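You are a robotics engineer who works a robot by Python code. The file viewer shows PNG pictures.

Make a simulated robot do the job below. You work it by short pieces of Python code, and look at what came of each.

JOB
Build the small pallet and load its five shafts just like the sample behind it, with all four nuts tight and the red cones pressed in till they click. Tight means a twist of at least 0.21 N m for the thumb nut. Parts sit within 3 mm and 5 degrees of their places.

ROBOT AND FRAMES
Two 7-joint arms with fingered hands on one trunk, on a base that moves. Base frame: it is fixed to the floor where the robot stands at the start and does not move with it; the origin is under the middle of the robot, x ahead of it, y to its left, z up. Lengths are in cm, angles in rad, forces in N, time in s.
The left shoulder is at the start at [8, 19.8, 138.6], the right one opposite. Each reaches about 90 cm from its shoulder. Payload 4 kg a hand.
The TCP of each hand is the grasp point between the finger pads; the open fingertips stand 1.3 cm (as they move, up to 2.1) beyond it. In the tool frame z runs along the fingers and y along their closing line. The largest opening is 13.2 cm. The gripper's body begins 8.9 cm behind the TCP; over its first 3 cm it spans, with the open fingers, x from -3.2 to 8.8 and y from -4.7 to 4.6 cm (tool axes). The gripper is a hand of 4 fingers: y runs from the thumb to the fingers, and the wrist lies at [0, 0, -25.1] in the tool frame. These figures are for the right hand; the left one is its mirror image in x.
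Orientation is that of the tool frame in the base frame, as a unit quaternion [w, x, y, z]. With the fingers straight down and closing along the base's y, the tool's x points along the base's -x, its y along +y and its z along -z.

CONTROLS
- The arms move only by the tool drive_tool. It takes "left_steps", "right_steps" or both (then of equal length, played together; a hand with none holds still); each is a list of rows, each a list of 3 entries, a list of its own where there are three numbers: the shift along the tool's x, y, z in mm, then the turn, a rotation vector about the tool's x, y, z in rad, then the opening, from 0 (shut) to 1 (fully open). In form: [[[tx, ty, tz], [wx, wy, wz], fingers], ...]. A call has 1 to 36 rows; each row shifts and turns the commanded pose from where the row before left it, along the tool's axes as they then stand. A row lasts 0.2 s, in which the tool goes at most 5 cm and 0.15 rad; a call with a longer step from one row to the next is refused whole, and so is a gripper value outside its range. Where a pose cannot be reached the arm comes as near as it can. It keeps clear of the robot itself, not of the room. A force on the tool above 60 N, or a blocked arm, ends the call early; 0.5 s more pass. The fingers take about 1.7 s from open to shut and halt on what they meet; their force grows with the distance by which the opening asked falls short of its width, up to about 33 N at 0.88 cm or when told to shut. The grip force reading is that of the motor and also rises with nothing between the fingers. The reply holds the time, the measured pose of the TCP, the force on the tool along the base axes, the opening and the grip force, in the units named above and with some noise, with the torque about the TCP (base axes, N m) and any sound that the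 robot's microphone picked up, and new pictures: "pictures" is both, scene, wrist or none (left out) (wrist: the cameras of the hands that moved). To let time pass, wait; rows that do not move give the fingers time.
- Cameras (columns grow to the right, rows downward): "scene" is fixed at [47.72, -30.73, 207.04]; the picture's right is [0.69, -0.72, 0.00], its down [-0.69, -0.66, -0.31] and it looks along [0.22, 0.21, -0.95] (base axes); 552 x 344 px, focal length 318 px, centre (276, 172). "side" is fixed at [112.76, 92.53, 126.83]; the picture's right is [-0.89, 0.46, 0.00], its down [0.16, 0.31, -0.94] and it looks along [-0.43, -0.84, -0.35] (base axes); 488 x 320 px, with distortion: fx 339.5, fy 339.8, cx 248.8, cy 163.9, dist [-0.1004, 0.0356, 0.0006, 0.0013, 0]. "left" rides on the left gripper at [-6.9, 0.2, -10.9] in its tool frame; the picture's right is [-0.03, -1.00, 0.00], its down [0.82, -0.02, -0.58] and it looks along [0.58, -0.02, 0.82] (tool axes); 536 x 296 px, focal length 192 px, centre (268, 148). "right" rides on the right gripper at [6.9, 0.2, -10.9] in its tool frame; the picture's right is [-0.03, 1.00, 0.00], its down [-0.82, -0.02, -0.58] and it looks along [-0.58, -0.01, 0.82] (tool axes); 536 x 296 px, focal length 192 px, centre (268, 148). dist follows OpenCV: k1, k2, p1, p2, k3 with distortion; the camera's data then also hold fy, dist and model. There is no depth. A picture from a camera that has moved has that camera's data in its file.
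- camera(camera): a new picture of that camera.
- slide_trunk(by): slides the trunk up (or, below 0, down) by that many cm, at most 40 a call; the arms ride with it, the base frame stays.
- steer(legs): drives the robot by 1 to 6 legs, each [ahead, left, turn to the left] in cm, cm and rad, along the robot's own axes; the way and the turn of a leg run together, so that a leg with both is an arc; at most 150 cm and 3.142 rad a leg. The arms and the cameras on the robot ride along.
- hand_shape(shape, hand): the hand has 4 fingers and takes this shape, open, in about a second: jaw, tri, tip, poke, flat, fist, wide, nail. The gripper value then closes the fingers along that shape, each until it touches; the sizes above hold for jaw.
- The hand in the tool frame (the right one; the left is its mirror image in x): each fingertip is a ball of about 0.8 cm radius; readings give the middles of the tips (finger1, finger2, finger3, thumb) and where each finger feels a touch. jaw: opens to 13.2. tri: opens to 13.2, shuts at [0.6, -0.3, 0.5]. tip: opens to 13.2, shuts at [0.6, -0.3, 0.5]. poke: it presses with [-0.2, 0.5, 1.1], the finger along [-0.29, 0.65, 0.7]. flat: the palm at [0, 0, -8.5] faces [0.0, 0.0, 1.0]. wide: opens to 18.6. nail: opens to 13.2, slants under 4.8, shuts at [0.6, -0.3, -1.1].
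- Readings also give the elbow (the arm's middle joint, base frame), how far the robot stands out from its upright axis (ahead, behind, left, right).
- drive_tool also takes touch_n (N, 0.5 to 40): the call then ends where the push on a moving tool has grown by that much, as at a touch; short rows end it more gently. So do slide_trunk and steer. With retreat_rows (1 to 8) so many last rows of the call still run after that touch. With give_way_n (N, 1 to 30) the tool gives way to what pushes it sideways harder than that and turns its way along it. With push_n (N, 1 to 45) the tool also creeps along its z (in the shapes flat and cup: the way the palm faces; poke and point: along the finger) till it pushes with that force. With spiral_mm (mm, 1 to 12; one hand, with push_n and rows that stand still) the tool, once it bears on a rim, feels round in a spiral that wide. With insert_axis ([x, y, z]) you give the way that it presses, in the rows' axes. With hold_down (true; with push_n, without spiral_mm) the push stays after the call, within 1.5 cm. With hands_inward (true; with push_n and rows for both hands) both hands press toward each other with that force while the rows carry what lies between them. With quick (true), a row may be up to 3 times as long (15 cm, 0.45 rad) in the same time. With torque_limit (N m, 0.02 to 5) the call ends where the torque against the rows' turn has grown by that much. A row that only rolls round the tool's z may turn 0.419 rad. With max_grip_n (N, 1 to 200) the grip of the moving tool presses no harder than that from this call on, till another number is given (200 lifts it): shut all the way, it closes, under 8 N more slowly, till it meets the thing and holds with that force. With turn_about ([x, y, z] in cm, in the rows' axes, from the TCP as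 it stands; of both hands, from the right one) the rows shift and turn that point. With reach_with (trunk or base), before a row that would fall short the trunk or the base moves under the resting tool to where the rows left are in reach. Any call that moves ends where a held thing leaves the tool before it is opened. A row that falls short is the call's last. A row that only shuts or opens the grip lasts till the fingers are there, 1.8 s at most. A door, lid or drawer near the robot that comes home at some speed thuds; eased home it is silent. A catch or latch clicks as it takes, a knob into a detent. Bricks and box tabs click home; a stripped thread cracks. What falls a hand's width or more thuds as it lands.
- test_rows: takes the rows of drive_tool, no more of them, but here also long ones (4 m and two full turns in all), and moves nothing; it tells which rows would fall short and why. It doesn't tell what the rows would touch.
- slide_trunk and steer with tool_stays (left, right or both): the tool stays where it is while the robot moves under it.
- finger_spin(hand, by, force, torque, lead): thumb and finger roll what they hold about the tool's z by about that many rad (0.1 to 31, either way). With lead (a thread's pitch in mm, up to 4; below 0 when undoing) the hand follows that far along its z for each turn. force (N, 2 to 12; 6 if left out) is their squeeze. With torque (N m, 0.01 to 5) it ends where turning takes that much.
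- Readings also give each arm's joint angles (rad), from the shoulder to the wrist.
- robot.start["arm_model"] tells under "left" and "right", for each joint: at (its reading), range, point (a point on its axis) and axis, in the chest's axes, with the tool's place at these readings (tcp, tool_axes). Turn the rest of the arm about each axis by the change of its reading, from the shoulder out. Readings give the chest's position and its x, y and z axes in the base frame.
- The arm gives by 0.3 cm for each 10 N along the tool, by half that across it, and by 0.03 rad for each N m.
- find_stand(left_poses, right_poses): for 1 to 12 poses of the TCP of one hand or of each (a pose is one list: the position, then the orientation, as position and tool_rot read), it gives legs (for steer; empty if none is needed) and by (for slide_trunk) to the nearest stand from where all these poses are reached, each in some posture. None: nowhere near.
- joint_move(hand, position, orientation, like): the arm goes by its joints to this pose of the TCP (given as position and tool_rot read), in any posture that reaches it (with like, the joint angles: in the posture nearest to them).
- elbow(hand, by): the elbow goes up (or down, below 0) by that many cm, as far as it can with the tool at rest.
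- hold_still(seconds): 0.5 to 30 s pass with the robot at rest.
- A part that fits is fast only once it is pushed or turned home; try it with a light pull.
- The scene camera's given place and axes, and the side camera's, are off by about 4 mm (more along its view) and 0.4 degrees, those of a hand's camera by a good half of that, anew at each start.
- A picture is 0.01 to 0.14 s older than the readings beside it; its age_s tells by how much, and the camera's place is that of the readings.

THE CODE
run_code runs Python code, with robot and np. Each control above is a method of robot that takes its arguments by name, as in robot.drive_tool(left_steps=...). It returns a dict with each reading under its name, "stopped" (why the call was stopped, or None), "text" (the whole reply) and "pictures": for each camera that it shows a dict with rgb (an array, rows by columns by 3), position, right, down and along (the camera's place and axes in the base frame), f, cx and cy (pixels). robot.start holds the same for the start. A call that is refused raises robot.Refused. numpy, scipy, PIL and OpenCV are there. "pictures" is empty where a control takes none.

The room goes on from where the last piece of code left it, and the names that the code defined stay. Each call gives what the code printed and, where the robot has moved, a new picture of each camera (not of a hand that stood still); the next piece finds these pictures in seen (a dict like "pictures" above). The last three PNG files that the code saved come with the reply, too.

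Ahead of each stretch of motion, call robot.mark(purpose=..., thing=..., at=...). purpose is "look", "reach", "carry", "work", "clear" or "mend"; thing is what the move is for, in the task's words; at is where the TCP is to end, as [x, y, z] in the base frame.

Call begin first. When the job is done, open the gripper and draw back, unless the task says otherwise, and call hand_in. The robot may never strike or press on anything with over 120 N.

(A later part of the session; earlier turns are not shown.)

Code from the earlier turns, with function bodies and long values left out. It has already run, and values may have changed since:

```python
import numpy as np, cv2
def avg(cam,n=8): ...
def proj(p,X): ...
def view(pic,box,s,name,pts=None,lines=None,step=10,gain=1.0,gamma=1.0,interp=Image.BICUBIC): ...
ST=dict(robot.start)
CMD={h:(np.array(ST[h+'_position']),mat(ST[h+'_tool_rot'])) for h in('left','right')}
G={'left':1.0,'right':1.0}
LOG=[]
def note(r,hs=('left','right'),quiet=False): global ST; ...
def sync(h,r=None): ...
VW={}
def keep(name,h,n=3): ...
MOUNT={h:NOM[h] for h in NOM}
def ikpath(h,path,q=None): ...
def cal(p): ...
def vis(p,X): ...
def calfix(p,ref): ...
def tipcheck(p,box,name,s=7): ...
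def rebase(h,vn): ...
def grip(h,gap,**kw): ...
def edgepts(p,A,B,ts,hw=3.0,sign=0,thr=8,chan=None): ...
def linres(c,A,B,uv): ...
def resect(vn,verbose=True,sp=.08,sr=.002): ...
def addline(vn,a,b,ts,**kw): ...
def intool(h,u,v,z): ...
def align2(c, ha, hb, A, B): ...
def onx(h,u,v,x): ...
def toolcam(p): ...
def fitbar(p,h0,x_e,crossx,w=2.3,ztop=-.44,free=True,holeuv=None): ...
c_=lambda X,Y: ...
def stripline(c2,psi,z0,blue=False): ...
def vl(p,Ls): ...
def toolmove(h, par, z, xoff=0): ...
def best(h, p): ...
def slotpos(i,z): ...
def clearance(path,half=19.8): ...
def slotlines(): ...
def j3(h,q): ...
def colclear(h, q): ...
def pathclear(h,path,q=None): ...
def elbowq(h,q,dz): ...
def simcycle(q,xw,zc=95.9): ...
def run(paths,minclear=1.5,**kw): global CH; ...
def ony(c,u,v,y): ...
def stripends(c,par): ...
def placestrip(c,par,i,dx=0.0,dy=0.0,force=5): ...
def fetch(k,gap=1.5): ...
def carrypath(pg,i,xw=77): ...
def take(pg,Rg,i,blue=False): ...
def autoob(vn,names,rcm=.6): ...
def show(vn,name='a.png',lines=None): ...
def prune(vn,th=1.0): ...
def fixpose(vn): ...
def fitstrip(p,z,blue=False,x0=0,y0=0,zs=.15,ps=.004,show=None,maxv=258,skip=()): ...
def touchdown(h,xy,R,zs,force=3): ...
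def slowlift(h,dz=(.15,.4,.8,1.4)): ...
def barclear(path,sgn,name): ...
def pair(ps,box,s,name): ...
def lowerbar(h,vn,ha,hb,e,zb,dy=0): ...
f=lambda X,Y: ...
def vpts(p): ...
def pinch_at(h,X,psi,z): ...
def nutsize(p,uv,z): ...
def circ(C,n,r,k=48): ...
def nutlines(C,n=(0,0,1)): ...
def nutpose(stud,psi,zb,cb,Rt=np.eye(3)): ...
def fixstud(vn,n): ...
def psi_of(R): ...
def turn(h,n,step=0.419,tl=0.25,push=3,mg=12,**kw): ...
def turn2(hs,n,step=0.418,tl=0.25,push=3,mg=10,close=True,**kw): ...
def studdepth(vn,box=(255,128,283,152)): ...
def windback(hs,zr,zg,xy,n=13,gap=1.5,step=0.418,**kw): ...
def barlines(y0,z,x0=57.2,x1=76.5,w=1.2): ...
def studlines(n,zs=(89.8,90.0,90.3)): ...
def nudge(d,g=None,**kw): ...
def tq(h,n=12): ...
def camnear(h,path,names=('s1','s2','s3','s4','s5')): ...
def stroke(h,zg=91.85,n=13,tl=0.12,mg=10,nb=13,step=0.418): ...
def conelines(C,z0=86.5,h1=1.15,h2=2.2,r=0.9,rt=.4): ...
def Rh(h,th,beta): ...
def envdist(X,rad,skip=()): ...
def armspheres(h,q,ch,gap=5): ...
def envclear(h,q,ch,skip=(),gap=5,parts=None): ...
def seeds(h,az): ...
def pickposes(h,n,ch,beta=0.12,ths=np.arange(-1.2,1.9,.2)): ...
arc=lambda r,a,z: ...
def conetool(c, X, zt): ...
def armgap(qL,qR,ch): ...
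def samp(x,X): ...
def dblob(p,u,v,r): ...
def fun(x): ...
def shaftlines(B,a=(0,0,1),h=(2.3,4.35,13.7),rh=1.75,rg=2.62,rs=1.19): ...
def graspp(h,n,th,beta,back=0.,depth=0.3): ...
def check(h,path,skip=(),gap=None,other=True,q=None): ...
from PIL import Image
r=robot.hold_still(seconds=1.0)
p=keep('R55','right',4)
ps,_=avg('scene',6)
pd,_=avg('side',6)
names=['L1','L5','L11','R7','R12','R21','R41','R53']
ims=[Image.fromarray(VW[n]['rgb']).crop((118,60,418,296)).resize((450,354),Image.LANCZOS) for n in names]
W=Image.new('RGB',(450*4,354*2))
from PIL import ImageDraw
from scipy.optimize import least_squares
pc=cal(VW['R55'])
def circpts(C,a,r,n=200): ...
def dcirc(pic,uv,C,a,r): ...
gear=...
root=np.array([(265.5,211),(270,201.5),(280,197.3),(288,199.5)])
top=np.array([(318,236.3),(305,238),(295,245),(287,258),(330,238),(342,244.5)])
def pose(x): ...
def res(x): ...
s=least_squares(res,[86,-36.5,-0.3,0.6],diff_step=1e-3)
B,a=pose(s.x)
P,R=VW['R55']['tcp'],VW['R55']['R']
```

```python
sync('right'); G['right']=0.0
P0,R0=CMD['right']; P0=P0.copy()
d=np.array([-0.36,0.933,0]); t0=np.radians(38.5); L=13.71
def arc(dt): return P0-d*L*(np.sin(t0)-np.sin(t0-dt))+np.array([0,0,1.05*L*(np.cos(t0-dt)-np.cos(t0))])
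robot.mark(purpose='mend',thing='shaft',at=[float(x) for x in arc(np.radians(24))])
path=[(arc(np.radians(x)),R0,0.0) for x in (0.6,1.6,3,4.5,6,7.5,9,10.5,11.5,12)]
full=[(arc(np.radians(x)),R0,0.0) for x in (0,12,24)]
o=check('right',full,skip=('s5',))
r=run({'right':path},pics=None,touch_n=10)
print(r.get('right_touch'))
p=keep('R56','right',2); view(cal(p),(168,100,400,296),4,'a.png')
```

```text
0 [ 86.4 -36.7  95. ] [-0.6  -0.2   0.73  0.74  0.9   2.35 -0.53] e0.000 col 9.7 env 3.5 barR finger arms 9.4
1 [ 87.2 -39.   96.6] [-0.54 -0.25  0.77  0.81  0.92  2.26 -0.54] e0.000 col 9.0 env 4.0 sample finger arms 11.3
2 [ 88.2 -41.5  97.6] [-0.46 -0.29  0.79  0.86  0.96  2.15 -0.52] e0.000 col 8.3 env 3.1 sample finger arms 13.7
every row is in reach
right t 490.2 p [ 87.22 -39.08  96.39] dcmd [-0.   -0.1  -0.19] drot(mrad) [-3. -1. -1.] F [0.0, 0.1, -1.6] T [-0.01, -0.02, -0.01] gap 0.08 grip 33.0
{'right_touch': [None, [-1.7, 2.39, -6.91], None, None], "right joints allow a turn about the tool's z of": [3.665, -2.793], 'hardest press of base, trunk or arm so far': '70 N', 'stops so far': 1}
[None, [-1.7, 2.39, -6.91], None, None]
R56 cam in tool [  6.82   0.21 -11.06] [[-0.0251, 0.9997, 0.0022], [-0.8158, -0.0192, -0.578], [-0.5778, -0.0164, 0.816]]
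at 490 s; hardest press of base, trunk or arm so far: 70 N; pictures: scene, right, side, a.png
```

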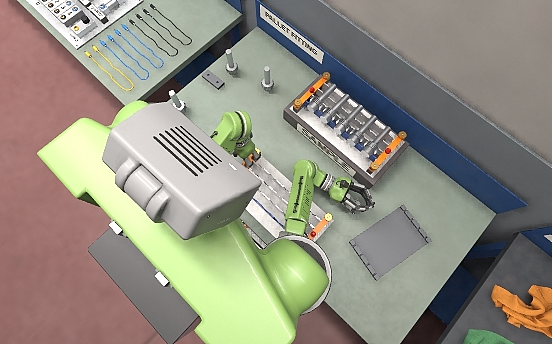

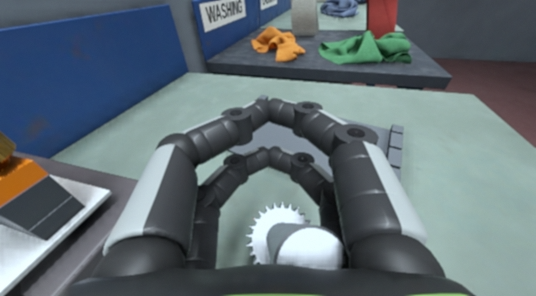

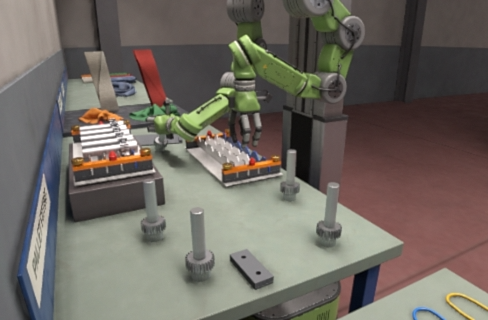

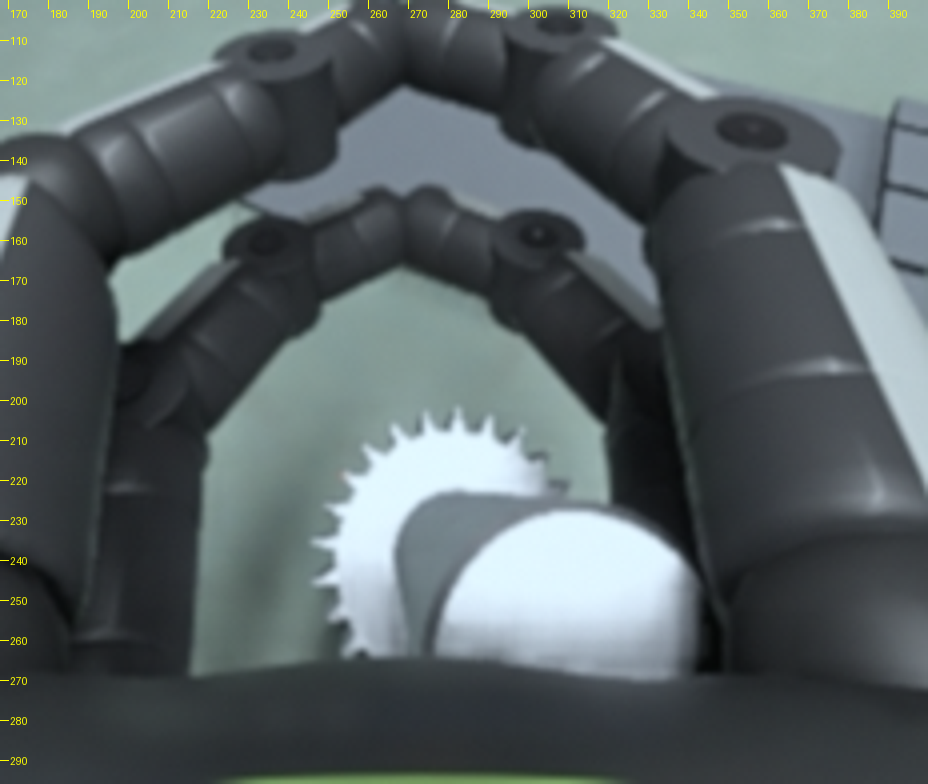

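```python
pc=cal(VW['R56'])
gear=np.array([(282,202),(274,202.5),(266,205.5),(259,211),(253.5,218),(249,226),(246,235),(246,245),(250,254),(290.5,204),(298.5,207),(305,213),(310,221)])
root=np.array([(266.5,238),(270,228),(281,222.5)])
top=np.array([(310,226.5),(295,230),(283,241),(275,258),(325,229),(338,238),(343,250)])
s=least_squares(res,[86,-37.5,-0.2,0.45],diff_step=1e-3); B,a=pose(s.x)
print(B,a,np.degrees(np.arccos(a[2])),s.fun.round(1))
P,R=VW['R56']['tcp'],VW['R56']['R']
print('tool',R.T@(B-P),R.T@a,'top',R.T@(B+13.7*a-P),B+13.7*a)
view(pc,(168,120,400,296),4,'a.png',lines=shaftlines(B,a))
print(ST['right_fingertips'])
```

```text
[ 86.22 -37.9   85.88] [-0.19  0.45  0.87] 29.375430082765075 [ 0.3  0.5  0.4 -0.2 -0.4  0.1  1.   1.1 -0.8 -0.2  0.6  0.2 -0.7 -0.7 -0.8 -1.1  0.1  0.2 -0.7 -0.5  0.9  1.  -2.3]
tool [-10.6    0.67  -0.35] [ 0.82  0.06 -0.57] top [ 0.62  1.44 -8.18] [ 83.66 -31.69  97.82]
[[1.84, 0.54, 0.34], [-1.88, 0.49, 0.31], [-1.92, -0.5, 0.29], [1.8, -0.43, 0.21]]
at 490 s; hardest press of base, trunk or arm so far: 70 N; pictures: a.png
```

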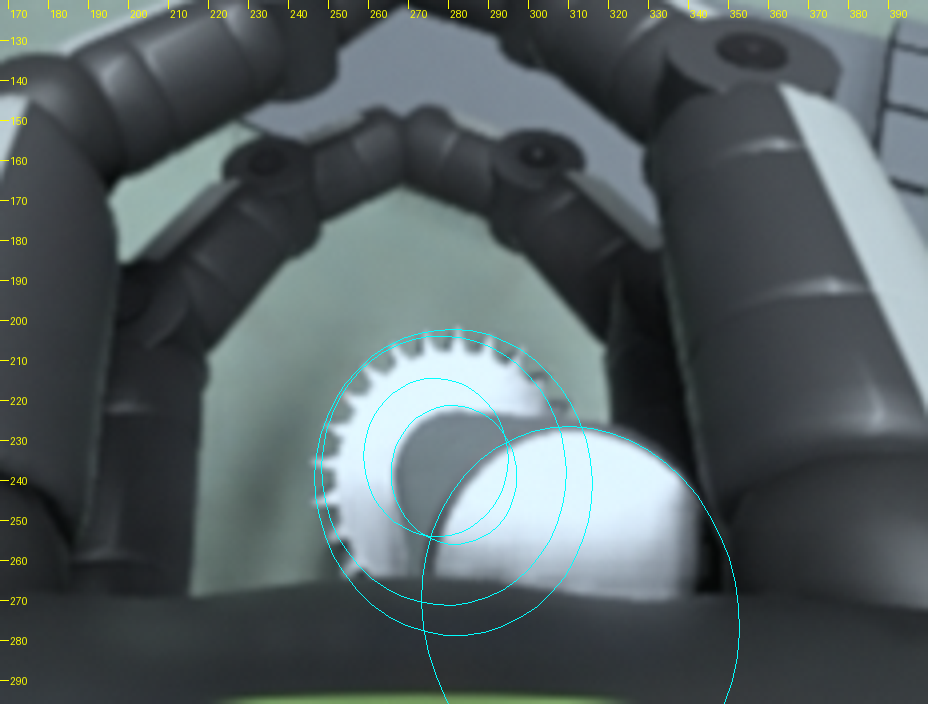

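```python
path=[(arc(np.radians(x)),R0,0.0) for x in (12.6,13.6,15,16.3,17.6,18.8,20,21,22,23,23.7,24.2)]
r=run({'right':path},pics=None,touch_n=10)
print(r.get('right_touch'),r.get('heard'))
p=keep('R57','right',2); view(cal(p),(168,60,400,296),4,'a.png')
```

```text
right t 493.1 p [ 88.12 -41.67  97.44] dcmd [-0.08 -0.15 -0.2 ] drot(mrad) [0. 0. 0.] F [0.0, -0.4, -0.6] T [0.01, -0.02, 0.0] gap 0.08 grip 33.2
{"right joints allow a turn about the tool's z of": [3.665, -2.793], 'hardest press of base, trunk or arm so far': '70 N', 'stops so far': 1}
None None
R57 cam in tool [  6.9    0.2  -10.97] [[-0.0259, 0.9997, 0.001], [-0.8171, -0.0206, -0.5762], [-0.576, -0.0157, 0.8174]]
at 493 s; hardest press of base, trunk or arm so far: 70 N; pictures: scene, right, side, a.png
```

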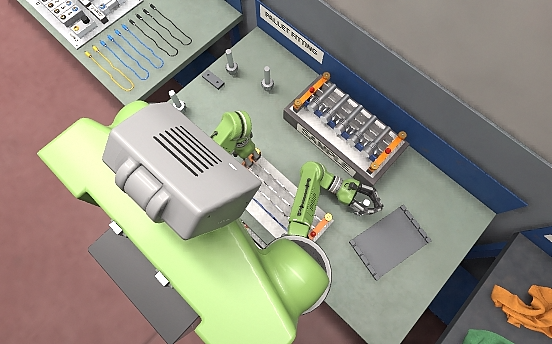

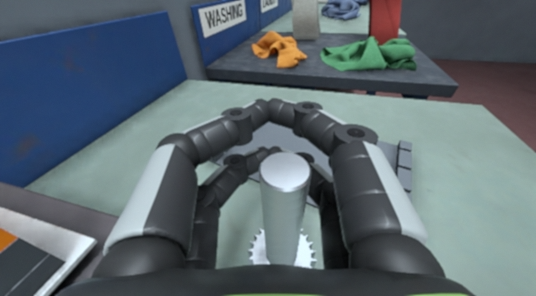

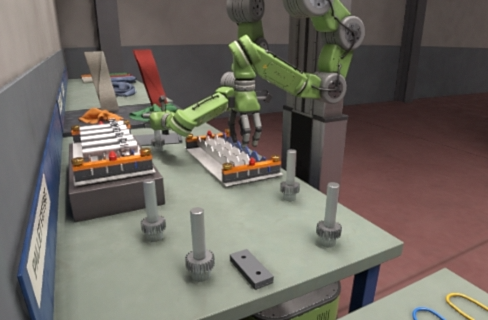

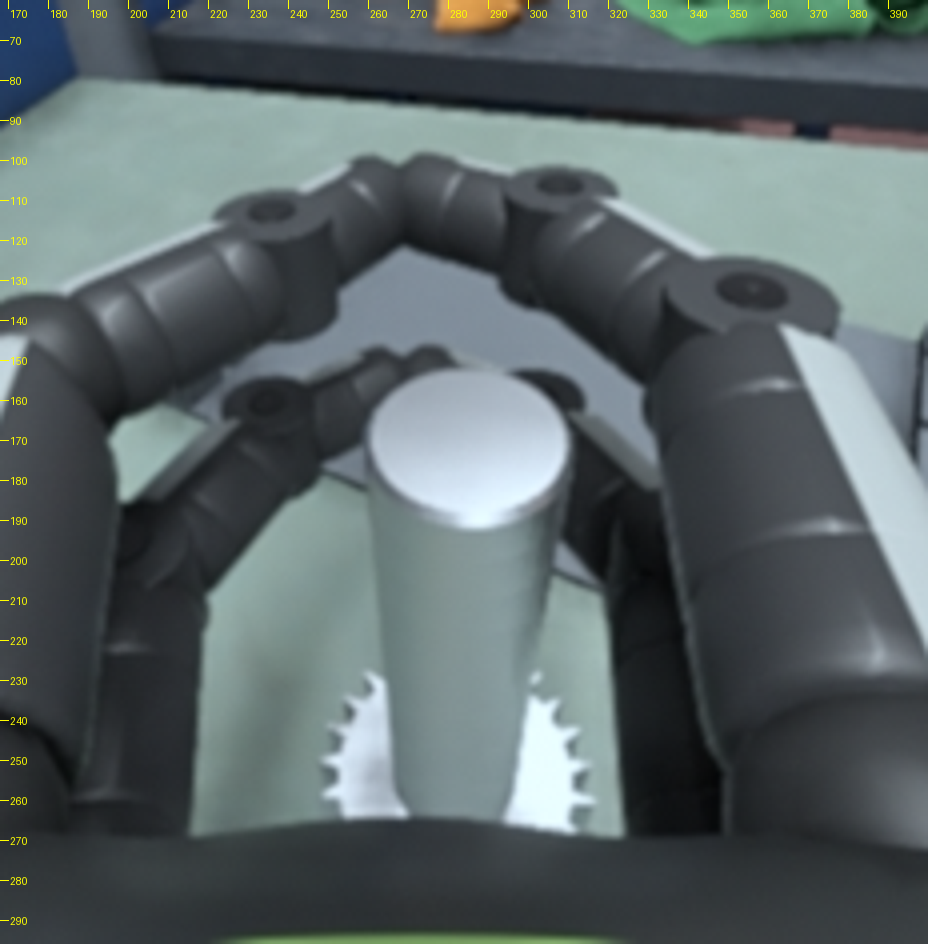

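```python
pc=cal(VW['R57'])
gear=np.array([(248.5,250),(248.7,258.5),(250.5,241.5),(254,234),(259,228),(303,228),(309,234.5),(313,242),(315.5,251),(316.5,260)])
top=np.array([(285,151.8),(270,156.5),(260,170),(310.5,170),(301,156.5)])
topn=np.array([(286,192),(272,188),(300,187)])
def res2(x):
    B=np.array([x[0],x[1],85.02]); a=np.array([0,0,1.])
    return np.r_[dcirc(pc,gear,B+4.35*a,a,2.62),dcirc(pc,top,B+x[2]*a,a,x[3]-0.05),dcirc(pc,topn,B+(x[2]-.12)*a,a,x[3])]
s=least_squares(res2,[86.3,-38,13.7,1.19],diff_step=1e-3); print(s.x,s.fun.round(1))
B=np.r_[s.x[:2],85.02]
P,R=VW['R57']['tcp'],VW['R57']['R']; print('tool top',R.T@(B+[0,0,13.7]-P))
view(pc,(168,120,400,296),4,'a.png',lines=shaftlines(B))
import re
for i,l in enumerate(LOG):
    t=l['text'] if isinstance(l,dict) else str(l)
    keys=[k for k in l if k not in ('text','pictures') and not re.match(r'(left|right)[_ ]',k) and k not in ('stopped','clock','trunk travel left (down, up)','robot x, y, heading','stands out','chest position','chest axes','hardest press of base, trunk or arm so far','stops so far')]
    if keys: print(i,l.get('clock'),[(k,str(l[k])[:160]) for k in keys])
```

```text
[ 86.19 -38.18  13.78   1.2 ] [ 0.1  0.1 -0.2 -0.1 -0.1  0.   0.3  0.2  0.3  1.1  0.2 -0.7  0.9  0.1 -0.   0.7  0.1 -1.3]
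tool top [ 0.88  0.91 -4.  ]
6 22.1 [('stopped in row 20 (left hand)', "the force on the tool changed by as much as was asked; the commanded pose now lies on the row's line, as far along as the tool got")]
13 40.6 [('stopped in row 19 (left hand)', "the force on the tool changed by as much as was asked; the commanded pose now lies on the row's line, as far along as the tool got")]
18 54.1 [('the right upper arm leant on something, up to 72 N', ''), ('stopped in row 16 (right hand)', "the arm was blocked (upper arm on the robot's body); the commanded pose is now the measured one")]
19 55.0 [('the right upper arm leant on something, up to 57 N', '')]
20 56.1 [('the right upper arm leant on something, up to 57 N', '')]
24 66.9 [('stopped in row 14 (right hand)', "the force on the tool changed by as much as was asked; the commanded pose now lies on the row's line, as far along as the tool got")]
30 85.1 [('stopped in row 13 (right hand)', "the force on the tool changed by as much as was asked; the commanded pose now lies on the row's line, as far along as the tool got")]
36 103.3 [('stopped in row 15 (right hand)', "the force on the tool changed by as much as was asked; the commanded pose now lies on the row's line, as far along as the tool got")]
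42 121.1 [('stopped in row 14 (right hand)', "the force on the tool changed by as much as was asked; the commanded pose now lies on the row's line, as far along as the tool got")]
45 127.7 [('stopped in row 7 (left hand)', "the force on the tool changed by as much as was asked; the commanded pose now lies on the row's line, as far along as the tool got")]
48 132.1 [('stopped in row 7 (right hand)', "the force on the tool changed by as much as was asked; the commanded pose now lies on the row's line, as far along as the tool got")]
53 145.9 [('stopped in row 17 (left hand)', "the force on the tool changed by as much as was asked; the commanded pose now lies on the row's line, as far along as the tool got")]
54 150.0 [('stopped in row 18 (right hand)', "the force on the tool changed by as much as was asked; the commanded pose now lies on the row's line, as far along as the tool got")]
67 174.8 [('stopped in row 10 (left hand)', "the force on the tool changed by as much as was asked; the commanded pose now lies on the row's line, as far along as the tool got")]
76 197.3 [('stopped in row 10 (right hand)', "the force on the tool changed by as much as was asked; the commanded pose now lies on the row's line, as far along as the tool got")]
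86 225.6 [('stopped in row 10 (right hand)', 'the torque grew by the amount asked; the commanded pose is now the measured one')]
93 243.6 [('stopped in row 8 (right hand)', 'the torque grew by the amount asked; the commanded pose is now the measured one')]
94 245.4 [('stopped in row 5 (right hand)', 'the torque grew by the amount asked; the commanded pose is now the measured one')]
95 246.4 [('stopped in row 3 (right hand)', 'the torque grew by the amount asked; the commanded pose is now the measured one')]
99 258.5 [('stopped in row 13 (left hand)', 'the torque grew by the amount asked; the commanded pose is now the measured one')]
101 264.3 [('stopped in row 3 (right hand)', 'the torque grew by the amount asked; the commanded pose is now the measured one')]
124 331.0 [('stopped in row 2 (left hand)', 'the torque grew by the amount asked; the commanded pose is now the measured one')]
125 339.5 [('stopped in row 24 (left hand)', 'the torque grew by the amount asked; the commanded pose is now the measured one')]
150 404.0 [('stopped in row 5 (right hand)', 'the torque grew by the amount asked; the commanded pose is now the measured one')]
151 406.8 [('stopped in row 8 (right hand)', 'the torque grew by the amount asked; the commanded pose is now the measured one')]
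155 419.1 [('stopped in row 1 (left hand)', 'the held thing left the tool; the commanded pose is now the measured one')]
159 430.4 [('stopped in row 10 (left hand)', "the force on the tool changed by as much as was asked; the commanded pose now lies on the row's line, as far along as the tool got")]
160 432.8 [('heard', 'snap'), ('stopped in row 10 (left hand)', "the force on the tool changed by as much as was asked; the commanded pose now lies on the row's line, as far along as the tool got")]
169 454.9 [('heard', 'snap'), ('stopped in row 13 (left hand)', "the force on the tool changed by as much as was asked; the commanded pose now lies on the row's line, as far along as the tool got")]
171 458.3 [('heard', 'pop')]
176 468.1 [('stopped in row 7 (left hand)', "the force on the tool changed by as much as was asked; the commanded pose now lies on the row's line, as far along as the tool got")]
178 473.6 [('heard', 'snap'), ('stopped in row 10 (left hand)', "the force on the tool changed by as much as was asked; the commanded pose now lies on the row's line, as far along as the tool got")]
183 483.8 [('stopped in row 4 (right hand)', 'the held thing left the tool; the commanded pose is now the measured one')]
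at 493 s; hardest press of base, trunk or arm so far: 70 N; pictures: a.png
```

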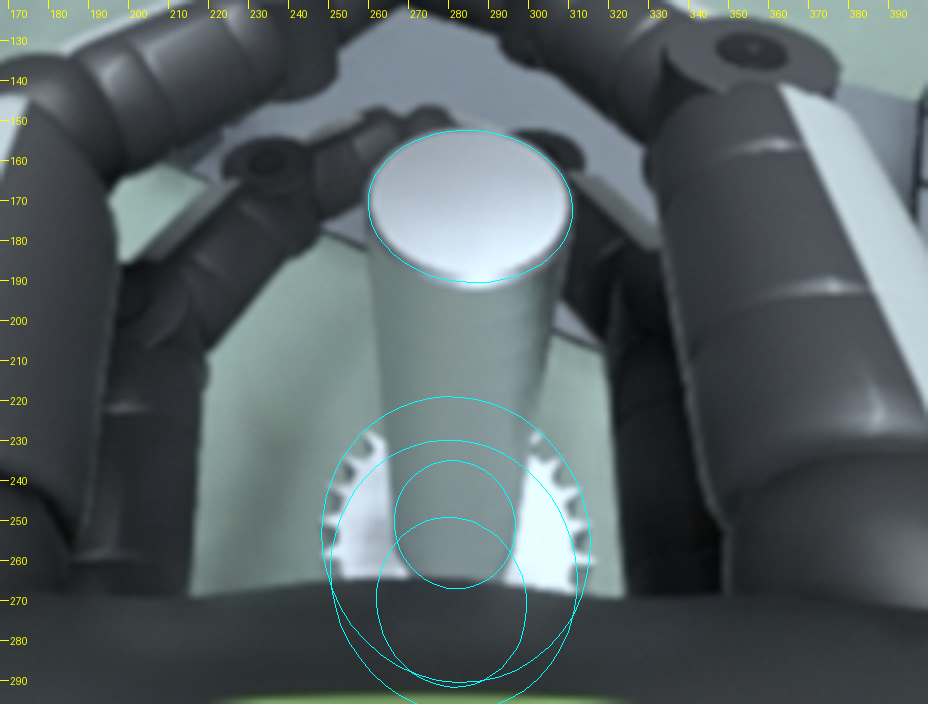

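```python
for i,l in enumerate(LOG):
    for h in ('left','right'):
        if l.get(h+'_touch') and l.get(h+'_grip_force',0)>3:
            print(i,l['clock'],h[0],l.get(h+'_shape'),'F',l[h+'_grip_force'],'gap',l[h+'_finger_gap'],'tips',[t[1:] for t in l[h+'_fingertips']],'tch',[t and t[1:] for t in l[h+'_touch']]) if (i<60 or i>180) else None
```

```text
4 13.2 l jaw F 25.3 gap 1.7 tips [[1.8, 0.48], [1.69, 0.51], [-1.49, 0.57], [-1.62, 0.49]] tch [[1.17, 0.51], [1.21, 0.47], [-0.97, 0.41], [-0.99, 0.49]]
5 17.6 l jaw F 25.0 gap 1.78 tips [[1.73, 0.36], [1.69, 0.51], [-1.45, 0.44], [-1.44, 0.47]] tch [[1.17, 0.38], [1.21, 0.48], [-0.99, 0.35], [-1.03, 0.49]]
6 22.1 l jaw F 24.7 gap 1.79 tips [[1.73, 0.36], [1.59, 0.31], [-1.45, 0.44], [-1.44, 0.47]] tch [[1.22, 0.46], [1.27, 0.4], [-1.01, 0.39], [-1.01, 0.53]]
10 30.0 l jaw F 31.9 gap 1.86 tips [[1.47, 0.52], [1.5, 0.38], [-1.64, 0.42], [-1.62, 0.44]] tch [[1.0, 0.42], [1.04, 0.43], [-1.13, 0.39], [-1.08, 0.4]]
11 34.8 l jaw F 32.1 gap 1.87 tips [[1.47, 0.52], [1.5, 0.38], [-1.64, 0.42], [-1.52, 0.42]] tch [[1.12, 0.35], [1.08, 0.37], [-1.11, 0.42], [-1.11, 0.42]]
12 36.3 l jaw F 31.9 gap 1.87 tips [[1.47, 0.52], [1.5, 0.38], [-1.64, 0.42], [-1.52, 0.42]] tch [[1.11, 0.41], [1.13, 0.46], [-1.1, 0.4], [-1.08, 0.32]]
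13 40.6 l jaw F 31.9 gap 1.87 tips [[1.59, 0.44], [1.5, 0.38], [-1.64, 0.42], [-1.52, 0.42]] tch [[1.17, 0.34], [1.05, 0.35], [-1.12, 0.42], [-1.11, 0.35]]
17 49.9 r jaw F 24.8 gap 0.0 tips [[0.79, 0.57], [0.72, 0.44], [-0.68, 0.55], [-0.58, 0.55]] tch [[0.26, 0.45], [0.31, 0.49], [-0.12, 0.43], [-0.07, 0.6]]
18 54.1 r jaw F 25.4 gap 0.0 tips [[0.79, 0.57], [0.73, 0.49], [-0.57, 0.43], [-0.46, 0.46]] tch [[0.29, 0.49], [0.28, 0.54], [-0.11, 0.38], [-0.11, 0.51]]
19 55.0 r jaw F 24.8 gap 0.0 tips [[0.79, 0.57], [0.73, 0.49], [-0.57, 0.43], [-0.46, 0.46]] tch [[0.32, 0.48], [0.31, 0.5], [-0.08, 0.44], [-0.13, 0.53]]
20 56.1 r jaw F 24.6 gap 0.0 tips [[0.79, 0.57], [0.73, 0.49], [-0.57, 0.43], [-0.46, 0.46]] tch [[0.34, 0.57], [0.32, 0.51], [-0.12, 0.42], [-0.02, 0.49]]
21 57.6 r jaw F 25.0 gap 0.0 tips [[0.79, 0.57], [0.73, 0.49], [-0.57, 0.43], [-0.46, 0.46]] tch [[0.21, 0.47], [0.31, 0.49], [-0.12, 0.33], [-0.11, 0.44]]
22 60.1 r jaw F 24.7 gap 0.0 tips [[0.79, 0.57], [0.73, 0.49], [-0.57, 0.43], [-0.46, 0.46]] tch [[0.34, 0.43], [0.26, 0.42], [-0.13, 0.44], [-0.13, 0.48]]
23 63.7 r jaw F 24.8 gap 0.0 tips [[0.73, 0.46], [0.77, 0.38], [-0.57, 0.43], [-0.58, 0.46]] tch [[0.3, 0.46], [0.31, 0.47], [-0.05, 0.41], [-0.09, 0.49]]
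24 66.9 r jaw F 24.9 gap 0.0 tips [[0.69, 0.49], [0.77, 0.38], [-0.57, 0.43], [-0.58, 0.46]] tch [[0.29, 0.43], [0.19, 0.37], [-0.21, 0.43], [-0.15, 0.54]]
28 75.7 r jaw F 24.9 gap 0.02 tips [[0.76, 0.45], [0.75, 0.37], [-0.59, 0.37], [-0.59, 0.42]] tch [[0.3, 0.41], [0.3, 0.4], [-0.08, 0.37], [-0.09, 0.41]]
29 81.9 r jaw F 25.2 gap 0.01 tips [[0.76, 0.45], [0.75, 0.37], [-0.59, 0.37], [-0.59, 0.42]] tch [[0.26, 0.4], [0.29, 0.42], [-0.12, 0.33], [-0.13, 0.35]]
30 85.1 r jaw F 24.6 gap 0.01 tips [[0.76, 0.45], [0.75, 0.37], [-0.59, 0.37], [-0.59, 0.42]] tch [[0.27, 0.31], [0.23, 0.35], [-0.27, 0.42], [-0.09, 0.42]]
34 93.8 r jaw F 24.9 gap 0.01 tips [[0.72, 0.56], [0.67, 0.51], [-0.62, 0.46], [-0.6, 0.52]] tch [[0.25, 0.49], [0.35, 0.46], [-0.09, 0.42], [-0.12, 0.43]]
35 99.8 r jaw F 25.4 gap 0.01 tips [[0.78, 0.48], [0.65, 0.4], [-0.62, 0.46], [-0.53, 0.42]] tch [[0.32, 0.5], [0.2, 0.39], [-0.14, 0.46], [-0.08, 0.41]]
36 103.3 r jaw F 25.2 gap 0.01 tips [[0.67, 0.5], [0.65, 0.4], [-0.69, 0.46], [-0.69, 0.47]] tch [[0.31, 0.5], [0.19, 0.43], [-0.22, 0.34], [-0.07, 0.39]]
40 112.2 r jaw F 25.1 gap 0.14 tips [[0.67, 0.42], [0.62, 0.42], [-0.55, 0.38], [-0.54, 0.41]] tch [[0.13, 0.46], [0.23, 0.34], [-0.25, 0.47], [-0.23, 0.42]]
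41 117.8 r jaw F 25.2 gap 0.14 tips [[0.67, 0.42], [0.62, 0.42], [-0.55, 0.38], [-0.54, 0.41]] tch [[0.17, 0.42], [0.21, 0.39], [-0.3, 0.41], [-0.18, 0.37]]
42 121.1 r jaw F 24.9 gap 0.14 tips [[0.67, 0.42], [0.62, 0.42], [-0.57, 0.52], [-0.54, 0.41]] tch [[0.2, 0.38], [0.24, 0.41], [-0.21, 0.54], [-0.23, 0.4]]
46 128.8 l jaw F 20.0 gap 1.52 tips [[1.75, 0.49], [1.75, 0.48], [-1.59, 0.46], [-1.49, 0.51]] tch [[1.16, 0.48], [1.24, 0.62], [-1.09, 0.45], [-0.94, 0.55]]
47 130.1 l jaw F 19.8 gap 1.59 tips [[1.75, 0.49], [1.58, 0.51], [-1.5, 0.45], [-1.49, 0.51]] tch [[1.17, 0.47], [1.2, 0.44], [-0.99, 0.53], [-1.01, 0.48]]
48 132.1 l jaw F 20.1 gap 1.59 tips [[1.75, 0.49], [1.58, 0.51], [-1.5, 0.45], [-1.49, 0.51]] tch [[1.19, 0.47], [1.2, 0.51], [-0.99, 0.47], [-1.01, 0.57]]
49 134.0 l jaw F 20.1 gap 1.63 tips [[1.75, 0.49], [1.58, 0.51], [-1.5, 0.45], [-1.49, 0.51]] tch [[1.25, 0.55], [1.07, 0.51], [-1.12, 0.46], [-1.02, 0.56]]
49 134.0 r jaw F 20.0 gap 1.9 tips [[1.54, 0.51], [1.58, 0.36], [-1.61, 0.46], [-1.6, 0.41]] tch [[1.09, 0.54], [1.14, 0.42], [-1.03, 0.4], [-1.09, 0.4]]
50 136.8 l jaw F 19.8 gap 1.63 tips [[1.75, 0.49], [1.58, 0.51], [-1.5, 0.45], [-1.49, 0.51]] tch [[1.1, 0.53], [1.18, 0.51], [-1.11, 0.49], [-1.03, 0.48]]
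50 136.8 r jaw F 19.7 gap 1.9 tips [[1.54, 0.51], [1.58, 0.36], [-1.61, 0.46], [-1.6, 0.41]] tch [[1.07, 0.46], [1.1, 0.38], [-1.08, 0.34], [-1.16, 0.43]]
51 138.4 l jaw F 20.0 gap 1.63 tips [[1.75, 0.49], [1.58, 0.51], [-1.5, 0.45], [-1.49, 0.51]] tch [[1.18, 0.48], [1.02, 0.54], [-1.09, 0.49], [-1.05, 0.51]]
51 138.4 r jaw F 19.5 gap 1.9 tips [[1.54, 0.51], [1.58, 0.36], [-1.61, 0.46], [-1.6, 0.41]] tch [[1.13, 0.57], [1.13, 0.41], [-1.11, 0.4], [-1.12, 0.34]]
52 142.0 l jaw F 20.2 gap 1.63 tips [[1.75, 0.49], [1.58, 0.51], [-1.5, 0.45], [-1.49, 0.51]] tch [[1.16, 0.51], [1.11, 0.41], [-1.11, 0.35], [-0.95, 0.48]]
52 142.0 r jaw F 21.1 gap 1.9 tips [[1.54, 0.51], [1.58, 0.36], [-1.61, 0.46], [-1.6, 0.41]] tch [[1.02, 0.49], [1.14, 0.42], [-1.15, 0.33], [-1.14, 0.41]]
53 145.9 l jaw F 19.7 gap 1.64 tips [[1.75, 0.49], [1.58, 0.51], [-1.5, 0.45], [-1.49, 0.51]] tch [[1.21, 0.48], [1.05, 0.56], [-1.05, 0.45], [-1.04, 0.45]]
53 145.9 r jaw F 19.8 gap 1.89 tips [[1.54, 0.51], [1.58, 0.36], [-1.61, 0.46], [-1.6, 0.41]] tch [[1.09, 0.48], [1.08, 0.43], [-1.15, 0.42], [-1.13, 0.34]]
54 150.0 l jaw F 19.7 gap 1.64 tips [[1.75, 0.49], [1.58, 0.51], [-1.5, 0.45], [-1.49, 0.51]] tch [[1.2, 0.47], [1.11, 0.48], [-1.19, 0.46], [-0.97, 0.53]]
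54 150.0 r jaw F 20.0 gap 1.9 tips [[1.54, 0.51], [1.58, 0.36], [-1.61, 0.46], [-1.6, 0.41]] tch [[1.1, 0.43], [1.11, 0.4], [-1.1, 0.32], [-1.13, 0.35]]
182 482.6 r tip F 32.6 gap 2.13 tips [[1.76, 0.32], [1.81, 0.31], [-1.52, 0.19], [-1.29, 0.3]] tch [[1.17, 0.17], [1.22, 0.34], [-1.0, 0.14], [-0.9, 0.0]]
183 483.8 r tip F 33.0 gap 1.09 tips [[0.59, 0.13], [0.64, 0.11], [-0.32, -0.09], [-0.27, 0.08]] tch [[2.43, -8.22], None, None, None]
184 486.9 r tip F 32.8 gap 0.97 tips [[0.59, 0.13], [0.64, 0.11], [-0.32, -0.09], [-0.27, 0.08]] tch [[2.5, -8.16], None, None, None]
185 490.2 r tip F 33.0 gap 0.08 tips [[0.54, 0.34], [0.49, 0.31], [-0.5, 0.29], [-0.43, 0.21]] tch [None, [2.39, -6.91], None, None]
at 493 s; hardest press of base, trunk or arm so far: 70 N; pictures: none, as the robot has not moved
```

```python
for n in ('R52','R53'):
    view(cal(VW[n]),(225,35,315,235),6,n+'.png',step=10)
W=Image.new('RGB',(1080,1200)); W.paste(Image.open('R52.png'),(0,0)); W.paste(Image.open('R53.png'),(540,0)); W.save('a.png')
import os; os.remove('R52.png'); os.remove('R53.png')
print(VW['R52']['tips'],VW['R53']['tips'])
for n in ('R52','R53'):
    o,Rm=MOUNT['right']
    t=(VW[n]['tips']-o)@Rm; print(n,np.c_[268+192.4*t[:,0]/t[:,2],148+192.4*t[:,1]/t[:,2],192.4*0.8/t[:,2]].round(1))
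```

```text
[[ 1.8   2.94  0.56]
 [-1.77  3.03  0.45]
 [-1.81 -3.01  0.51]
 [ 1.84 -3.13  0.5 ]] [[ 1.84  1.76  0.32]
 [-1.83  1.81  0.31]
 [-1.72 -1.52  0.19]
 [ 1.9  -1.29  0.3 ]]
R52 [[312.3 110.   12.6]
 [308.7 155.8  10.9]
 [227.1 157.5  10.8]
 [216.6 112.2  12.6]]
R53 [[294.1 111.5  12.8]
 [292.2 157.9  10.9]
 [246.6 158.8  11. ]
 [245.1 112.   12.9]]
at 493 s; hardest press of base, trunk or arm so far: 70 N; pictures: a.png
```

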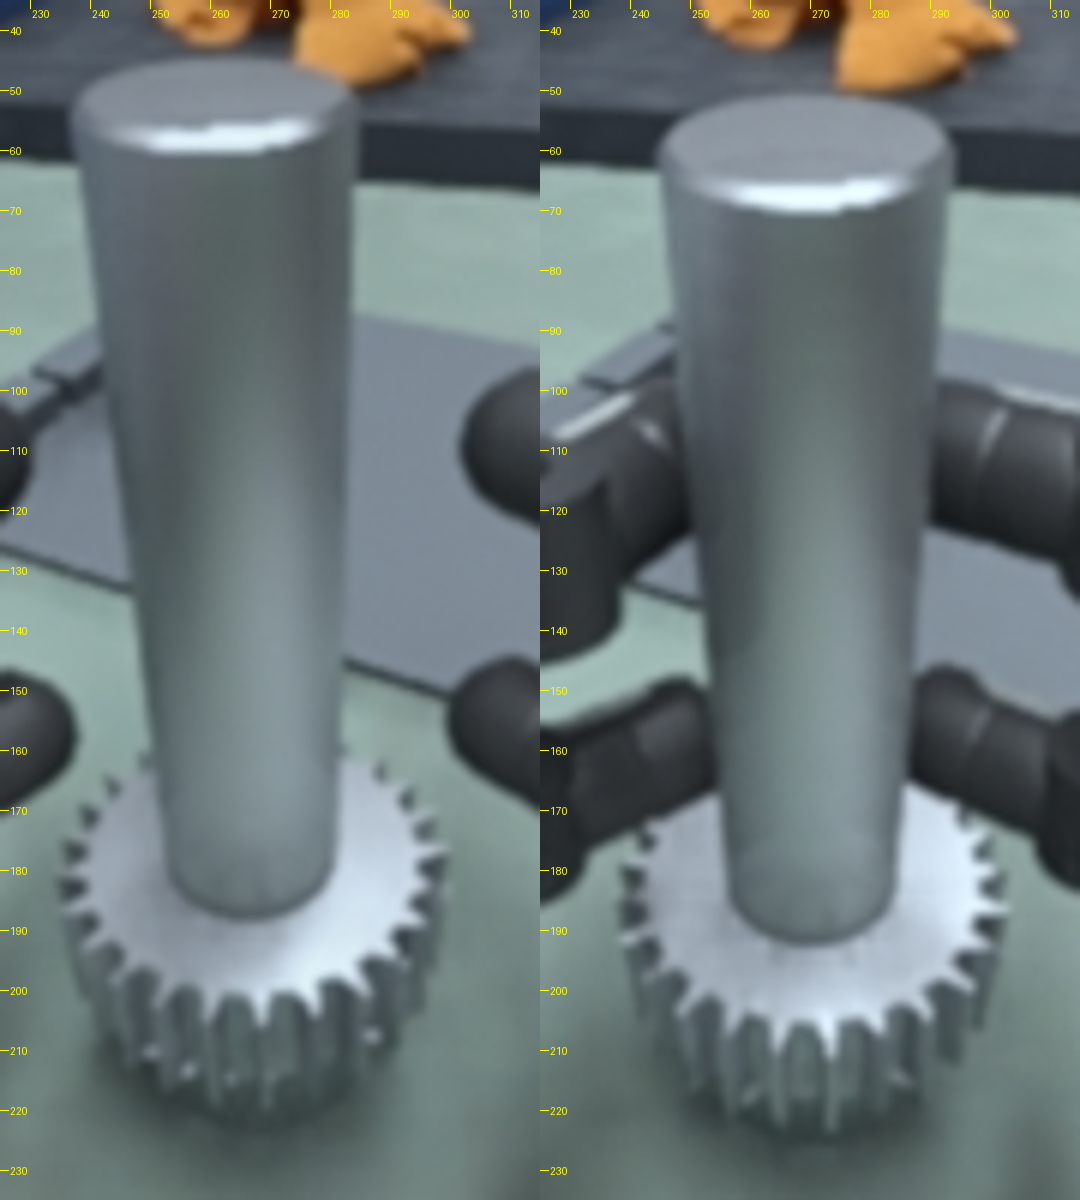

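```python
for i,l in enumerate(LOG):
    if not(60<=i<=180): continue
    for h in ('left','right'):
        if l.get(h+'_touch') and l.get(h+'_grip_force',0)>3:
            print(i,h[0],l.get(h+'_shape'),'G',l[h+'_grip_force'],'gap',l[h+'_finger_gap'],'Fz',l.get(h+'_mean force',l[h+'_ft_force'])[2],'tips',[t[1:] for t in l[h+'_fingertips']],'tch',[t and t[1:] for t in l[h+'_touch']]) if (i>140 or 60<=i<=80) else None
```

```text
12.3 gap 0.06 Fz 0.13 tips [[0.68, 0.48], [0.46, 0.43], [-0.6, 0.34], [-0.54, 0.4]] tch [[0.36, 0.34], [0.28, 0.37], [-0.41, 0.38], [-0.17, 0.4]]
64 r tip G 11.5 gap 0.23 Fz 0.35 tips [[0.71, 0.44], [0.92, 0.4], [-0.77, 0.42], [-0.72, 0.51]] tch [[0.27, 0.5], [0.5, 0.31], [-0.52, 0.45], [-0.38, 0.4]]
65 l tip G 12.0 gap 0.03 Fz -0.7 tips [[0.68, 0.48], [0.16, 0.22], [-0.53, 0.4], [-0.43, 0.38]] tch [[0.3, 0.4], None, None, None]
65 r tip G 12.4 gap 0.0 Fz -0.5 tips [[0.49, 0.32], [0.06, 0.32], [-0.54, 0.47], [-0.21, 0.33]] tch [[0.18, 0.43], None, [-0.31, 0.52], None]
66 l tip G 11.7 gap 0.03 Fz -0.51 tips [[0.68, 0.48], [0.16, 0.22], [-0.53, 0.4], [-0.43, 0.38]] tch [[0.29, 0.43], None, None, None]
66 r tip G 12.0 gap 0.0 Fz -0.44 tips [[0.49, 0.32], [0.06, 0.32], [-0.54, 0.47], [-0.21, 0.33]] tch [[0.28, 0.39], None, None, None]
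67 l tip G 12.1 gap 0.03 Fz 0.7 tips [[0.68, 0.48], [0.16, 0.22], [-0.53, 0.4], [-0.43, 0.38]] tch [[0.34, 0.38], None, None, None]
67 r tip G 12.1 gap 0.0 Fz -1.4 tips [[0.49, 0.32], [0.06, 0.32], [-0.58, 0.5], [-0.37, 0.38]] tch [[0.2, 0.37], None, None, None]
68 l tip G 11.8 gap 0.03 Fz -0.57 tips [[0.68, 0.48], [0.16, 0.22], [-0.53, 0.4], [-0.43, 0.38]] tch [[0.3, 0.39], None, None, [-0.17, 0.35]]
68 r tip G 12.1 gap 0.0 Fz -0.78 tips [[0.49, 0.32], [0.06, 0.32], [-0.58, 0.5], [-0.37, 0.38]] tch [[0.13, 0.38], None, None, None]
69 l tip G 11.6 gap 0.0 Fz 0.4 tips [[0.45, 0.29], [0.05, 0.26], [-0.62, 0.47], [-0.21, 0.27]] tch [[0.33, 0.35], [-0.01, 0.34], [-0.39, 0.5], None]
69 r tip G 12.3 gap 0.0 Fz -0.5 tips [[0.49, 0.32], [0.06, 0.32], [-0.58, 0.5], [-0.37, 0.38]] tch [[0.26, 0.39], None, None, None]
70 l tip G 12.0 gap 0.0 Fz 2.0 tips [[0.57, 0.44], [0.05, 0.26], [-0.62, 0.47], [-0.21, 0.27]] tch [[0.31, 0.37], [-0.13, 0.32], [-0.24, 0.43], None]
70 r tip G 11.7 gap 0.0 Fz -0.9 tips [[0.49, 0.32], [0.06, 0.32], [-0.58, 0.5], [-0.37, 0.38]] tch [[0.31, 0.44], None, None, None]
71 l tip G 11.6 gap 0.0 Fz 1.4 tips [[0.57, 0.44], [0.05, 0.26], [-0.62, 0.47], [-0.21, 0.27]] tch [[0.35, 0.39], [-0.12, 0.32], [-0.25, 0.38], None]
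71 r tip G 11.9 gap 0.0 Fz -2.1 tips [[0.49, 0.32], [0.06, 0.32], [-0.58, 0.5], [-0.37, 0.38]] tch [[0.18, 0.39], None, None, None]
72 l tip G 12.5 gap 0.0 Fz 1.8 tips [[0.57, 0.44], [0.05, 0.26], [-0.62, 0.47], [-0.21, 0.27]] tch [[0.36, 0.35], [-0.14, 0.34], [-0.33, 0.45], None]
73 l tip G 12.1 gap 0.0 Fz 2.04 tips [[0.57, 0.44], [0.05, 0.26], [-0.62, 0.47], [-0.21, 0.27]] tch [[0.38, 0.34], [-0.11, 0.25], [-0.31, 0.44], None]
74 l tip G 12.2 gap 0.0 Fz 2.0 tips [[0.57, 0.44], [0.05, 0.26], [-0.62, 0.47], [-0.21, 0.27]] tch [[0.34, 0.35], [-0.08, 0.24], [-0.32, 0.42], None]
74 r tip G 3.6 gap 0.0 Fz 0.7 tips [[0.52, 0.41], [0.85, 0.48], [-0.77, 0.52], [-0.45, 0.51]] tch [[0.49, 0.5], [0.58, 0.53], [-0.51, 0.5], [-0.21, 0.5]]
75 l tip G 11.8 gap 0.0 Fz 1.0 tips [[0.57, 0.44], [0.05, 0.26], [-0.62, 0.47], [-0.21, 0.27]] tch [[0.32, 0.4], [-0.08, 0.31], [-0.31, 0.44], None]
75 r tip G 4.4 gap 0.0 Fz -1.0 tips [[0.52, 0.41], [0.85, 0.48], [-0.77, 0.52], [-0.41, 0.48]] tch [[0.38, 0.47], [0.66, 0.44], [-0.35, 0.51], None]
76 l tip G 12.7 gap 0.0 Fz 1.3 tips [[0.57, 0.44], [0.05, 0.26], [-0.62, 0.47], [-0.21, 0.27]] tch [[0.23, 0.4], [-0.06, 0.35], [-0.31, 0.41], None]
76 r tip G 4.2 gap 0.0 Fz -1.0 tips [[0.55, 0.59], [0.85, 0.48], [-0.77, 0.52], [-0.41, 0.48]] tch [[0.45, 0.42], [0.65, 0.52], [-0.43, 0.49], None]
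77 l tip G 12.3 gap 0.0 Fz 1.6 tips [[0.57, 0.44], [0.05, 0.26], [-0.62, 0.47], [-0.21, 0.27]] tch [[0.3, 0.36], [-0.14, 0.26], [-0.34, 0.45], None]
77 r tip G 8.5 gap 0.0 Fz 2.5 tips [[0.55, 0.54], [0.64, 0.5], [-0.57, 0.48], [-0.19, 0.53]] tch [[0.3, 0.5], [0.37, 0.54], [-0.36, 0.43], None]
79 l tip G 9.3 gap 0.44 Fz 0.22 tips [[1.0, 0.51], [0.72, 0.62], [-1.01, 0.51], [-1.2, 0.57]] tch [[0.6, 0.47], [0.53, 0.59], [-0.62, 0.55], [-0.89, 0.52]]
79 r tip G 9.9 gap 0.09 Fz 0.32 tips [[0.59, 0.54], [0.74, 0.55], [-0.82, 0.54], [-0.85, 0.49]] tch [[0.46, 0.53], [0.49, 0.54], [-0.57, 0.48], [-0.49, 0.43]]
80 l tip G 10.6 gap 0.15 Fz 2.9 tips [[0.48, 0.34], [0.24, 0.18], [-0.4, 0.28], [-0.43, 0.27]] tch [[0.42, 0.42], [0.06, 0.2], [-0.32, 0.26], [-0.24, 0.2]]
80 r tip G 9.9 gap 0.0 Fz 2.5 tips [[0.32, 0.31], [0.43, 0.27], [-0.24, 0.38], [-0.22, 0.29]] tch [[0.21, 0.31], [0.21, 0.26], [-0.24, 0.31], [-0.03, 0.3]]
141 r tip G 9.7 gap 0.07 Fz -0.9 tips [[0.4, 0.27], [0.27, 0.25], [-0.4, 0.33], [-0.32, 0.3]] tch [[0.34, 0.34], [0.23, 0.3], [-0.29, 0.39], [-0.24, 0.33]]
142 r tip G 6.7 gap 1.03 Fz 1.3 tips [[0.62, 0.21], [0.74, 0.23], [-0.93, 0.33], [-0.79, 0.25]] tch [[0.35, 0.16], [0.41, 0.2], [-0.65, 0.34], [-0.55, 0.34]]
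143 r tip G 9.8 gap 0.91 Fz 0.28 tips [[0.62, 0.21], [0.61, 0.17], [-0.86, 0.37], [-0.79, 0.25]] tch [[0.35, 0.18], [0.46, 0.22], [-0.59, 0.39], [-0.57, 0.19]]
144 r tip G 7.7 gap 0.6 Fz -0.6 tips [[0.42, 0.2], [0.65, 0.28], [-0.64, 0.28], [-0.63, 0.26]] tch [[0.24, 0.17], [0.43, 0.31], [-0.42, 0.32], [-0.57, 0.31]]
146 r tip G 5.8 gap 0.0 Fz 0.63 tips [[0.91, 0.62], [0.75, 0.62], [-1.24, 0.6], [-0.75, 0.57]] tch [[0.5, 0.62], [0.58, 0.57], [-0.87, 0.54], [-0.47, 0.63]]
147 r tip G 9.8 gap 0.0 Fz -0.1 tips [[0.32, 0.37], [0.3, 0.39], [-0.45, 0.44], [-0.26, 0.49]] tch [[0.12, 0.52], [0.18, 0.4], [-0.3, 0.34], [-0.16, 0.37]]
149 r tip G 9.6 gap 0.39 Fz 0.04 tips [[0.59, 0.47], [0.62, 0.35], [-0.82, 0.44], [-0.89, 0.42]] tch [[0.19, 0.55], [0.39, 0.28], [-0.65, 0.53], [-0.6, 0.41]]
150 r tip G 9.8 gap 0.01 Fz 3.1 tips [[0.12, 0.41], [0.33, 0.2], [-0.37, 0.38], [-0.41, 0.37]] tch [[0.01, 0.34], [0.08, 0.17], [-0.21, 0.36], None]
151 r tip G 14.3 gap 0.01 Fz 1.9 tips [[-0.05, 0.36], [0.76, 0.39], [0.01, 0.23], [-0.78, 0.5]] tch [[-0.05, 0.26], None, [-0.18, 0.35], None]
157 l tip G 6.4 gap 1.04 Fz -0.17 tips [[1.65, 0.42], [0.59, 0.35], [-0.55, 0.37], [-1.51, 0.54]] tch [[1.14, 0.45], None, None, [-0.9, 0.37]]
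158 l tip G 5.9 gap 1.04 Fz -0.2 tips [[1.65, 0.42], [0.59, 0.35], [-0.55, 0.37], [-1.51, 0.54]] tch [[1.1, 0.49], None, None, [-1.0, 0.53]]
159 l tip G 8.5 gap 0.95 Fz -1.1 tips [[1.65, 0.42], [0.59, 0.35], [-0.5, 0.42], [-1.51, 0.54]] tch [[0.95, 0.51], None, None, [-0.87, 0.51]]
160 l tip G 12.5 gap 1.03 Fz -0.9 tips [[1.47, 0.54], [0.49, 0.41], [-0.5, 0.42], [-1.52, 0.46]] tch [[1.03, 0.5], None, None, [-0.9, 0.51]]
161 l tip G 13.6 gap 1.04 Fz 5.35 tips [[1.48, 0.4], [0.49, 0.41], [-0.5, 0.42], [-1.52, 0.46]] tch [[1.0, 0.35], None, None, [-0.95, 0.58]]
162 l tip G 14.1 gap 1.0 Fz -4.61 tips [[1.46, 0.47], [0.49, 0.41], [-0.5, 0.42], [-1.52, 0.46]] tch [[1.01, 0.52], None, None, [-1.03, 0.54]]
166 l tip G 10.0 gap 0.95 Fz 1.58 tips [[1.56, 0.5], [0.65, 0.42], [-0.54, 0.42], [-1.43, 0.54]] tch [[1.12, 0.41], None, None, [-0.88, 0.51]]
167 l tip G 6.7 gap 0.96 Fz -0.6 tips [[1.6, 0.48], [0.65, 0.42], [-0.54, 0.42], [-1.49, 0.51]] tch [[0.93, 0.53], None, None, [-0.9, 0.46]]
168 l tip G 6.7 gap 0.96 Fz -0.6 tips [[1.6, 0.48], [0.65, 0.42], [-0.54, 0.42], [-1.49, 0.51]] tch [[1.02, 0.46], None, None, [-0.92, 0.49]]
169 l tip G 6.6 gap 0.68 Fz 6.0 tips [[1.08, 0.38], [0.65, 0.42], [-0.39, 0.43], [-1.11, 0.39]] tch [[0.86, 0.76], None, None, [-0.89, 0.44]]
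171 l tip G 14.0 gap 0.75 Fz 7.46 tips [[1.57, 0.4], [1.56, 0.54], [-1.04, 0.48], [-1.2, 0.65]] tch [None, [1.34, 1.31], [-0.74, 1.41], None]
172 l tip G 13.6 gap 0.71 Fz -4.17 tips [[1.73, 0.51], [1.38, 0.58], [-1.04, 0.48], [-1.13, 0.54]] tch [None, [1.29, 1.57], None, None]
173 l tip G 13.9 gap 0.62 Fz -0.2 tips [[1.51, 0.33], [0.71, 0.25], [-0.31, 0.16], [-0.83, 0.49]] tch [[1.41, 0.34], None, None, [-0.62, 0.49]]
174 l tip G 8.0 gap 0.62 Fz 0.3 tips [[1.63, 0.34], [0.85, 0.34], [-0.39, 0.33], [-0.97, 0.49]] tch [[1.4, 0.38], None, None, [-0.61, 0.48]]
175 l tip G 8.4 gap 0.57 Fz 0.5 tips [[1.63, 0.34], [0.72, 0.29], [-0.39, 0.33], [-0.85, 0.54]] tch [[1.38, 0.41], None, None, [-0.6, 0.44]]
176 l tip G 8.4 gap 0.49 Fz 2.5 tips [[1.67, 0.43], [0.99, 0.41], [-0.55, 0.47], [-0.99, 0.68]] tch [[1.57, 0.74], None, None, None]
at 493 s; hardest press of base, trunk or arm so far: 70 N; pictures: none, as the robot has not moved
```

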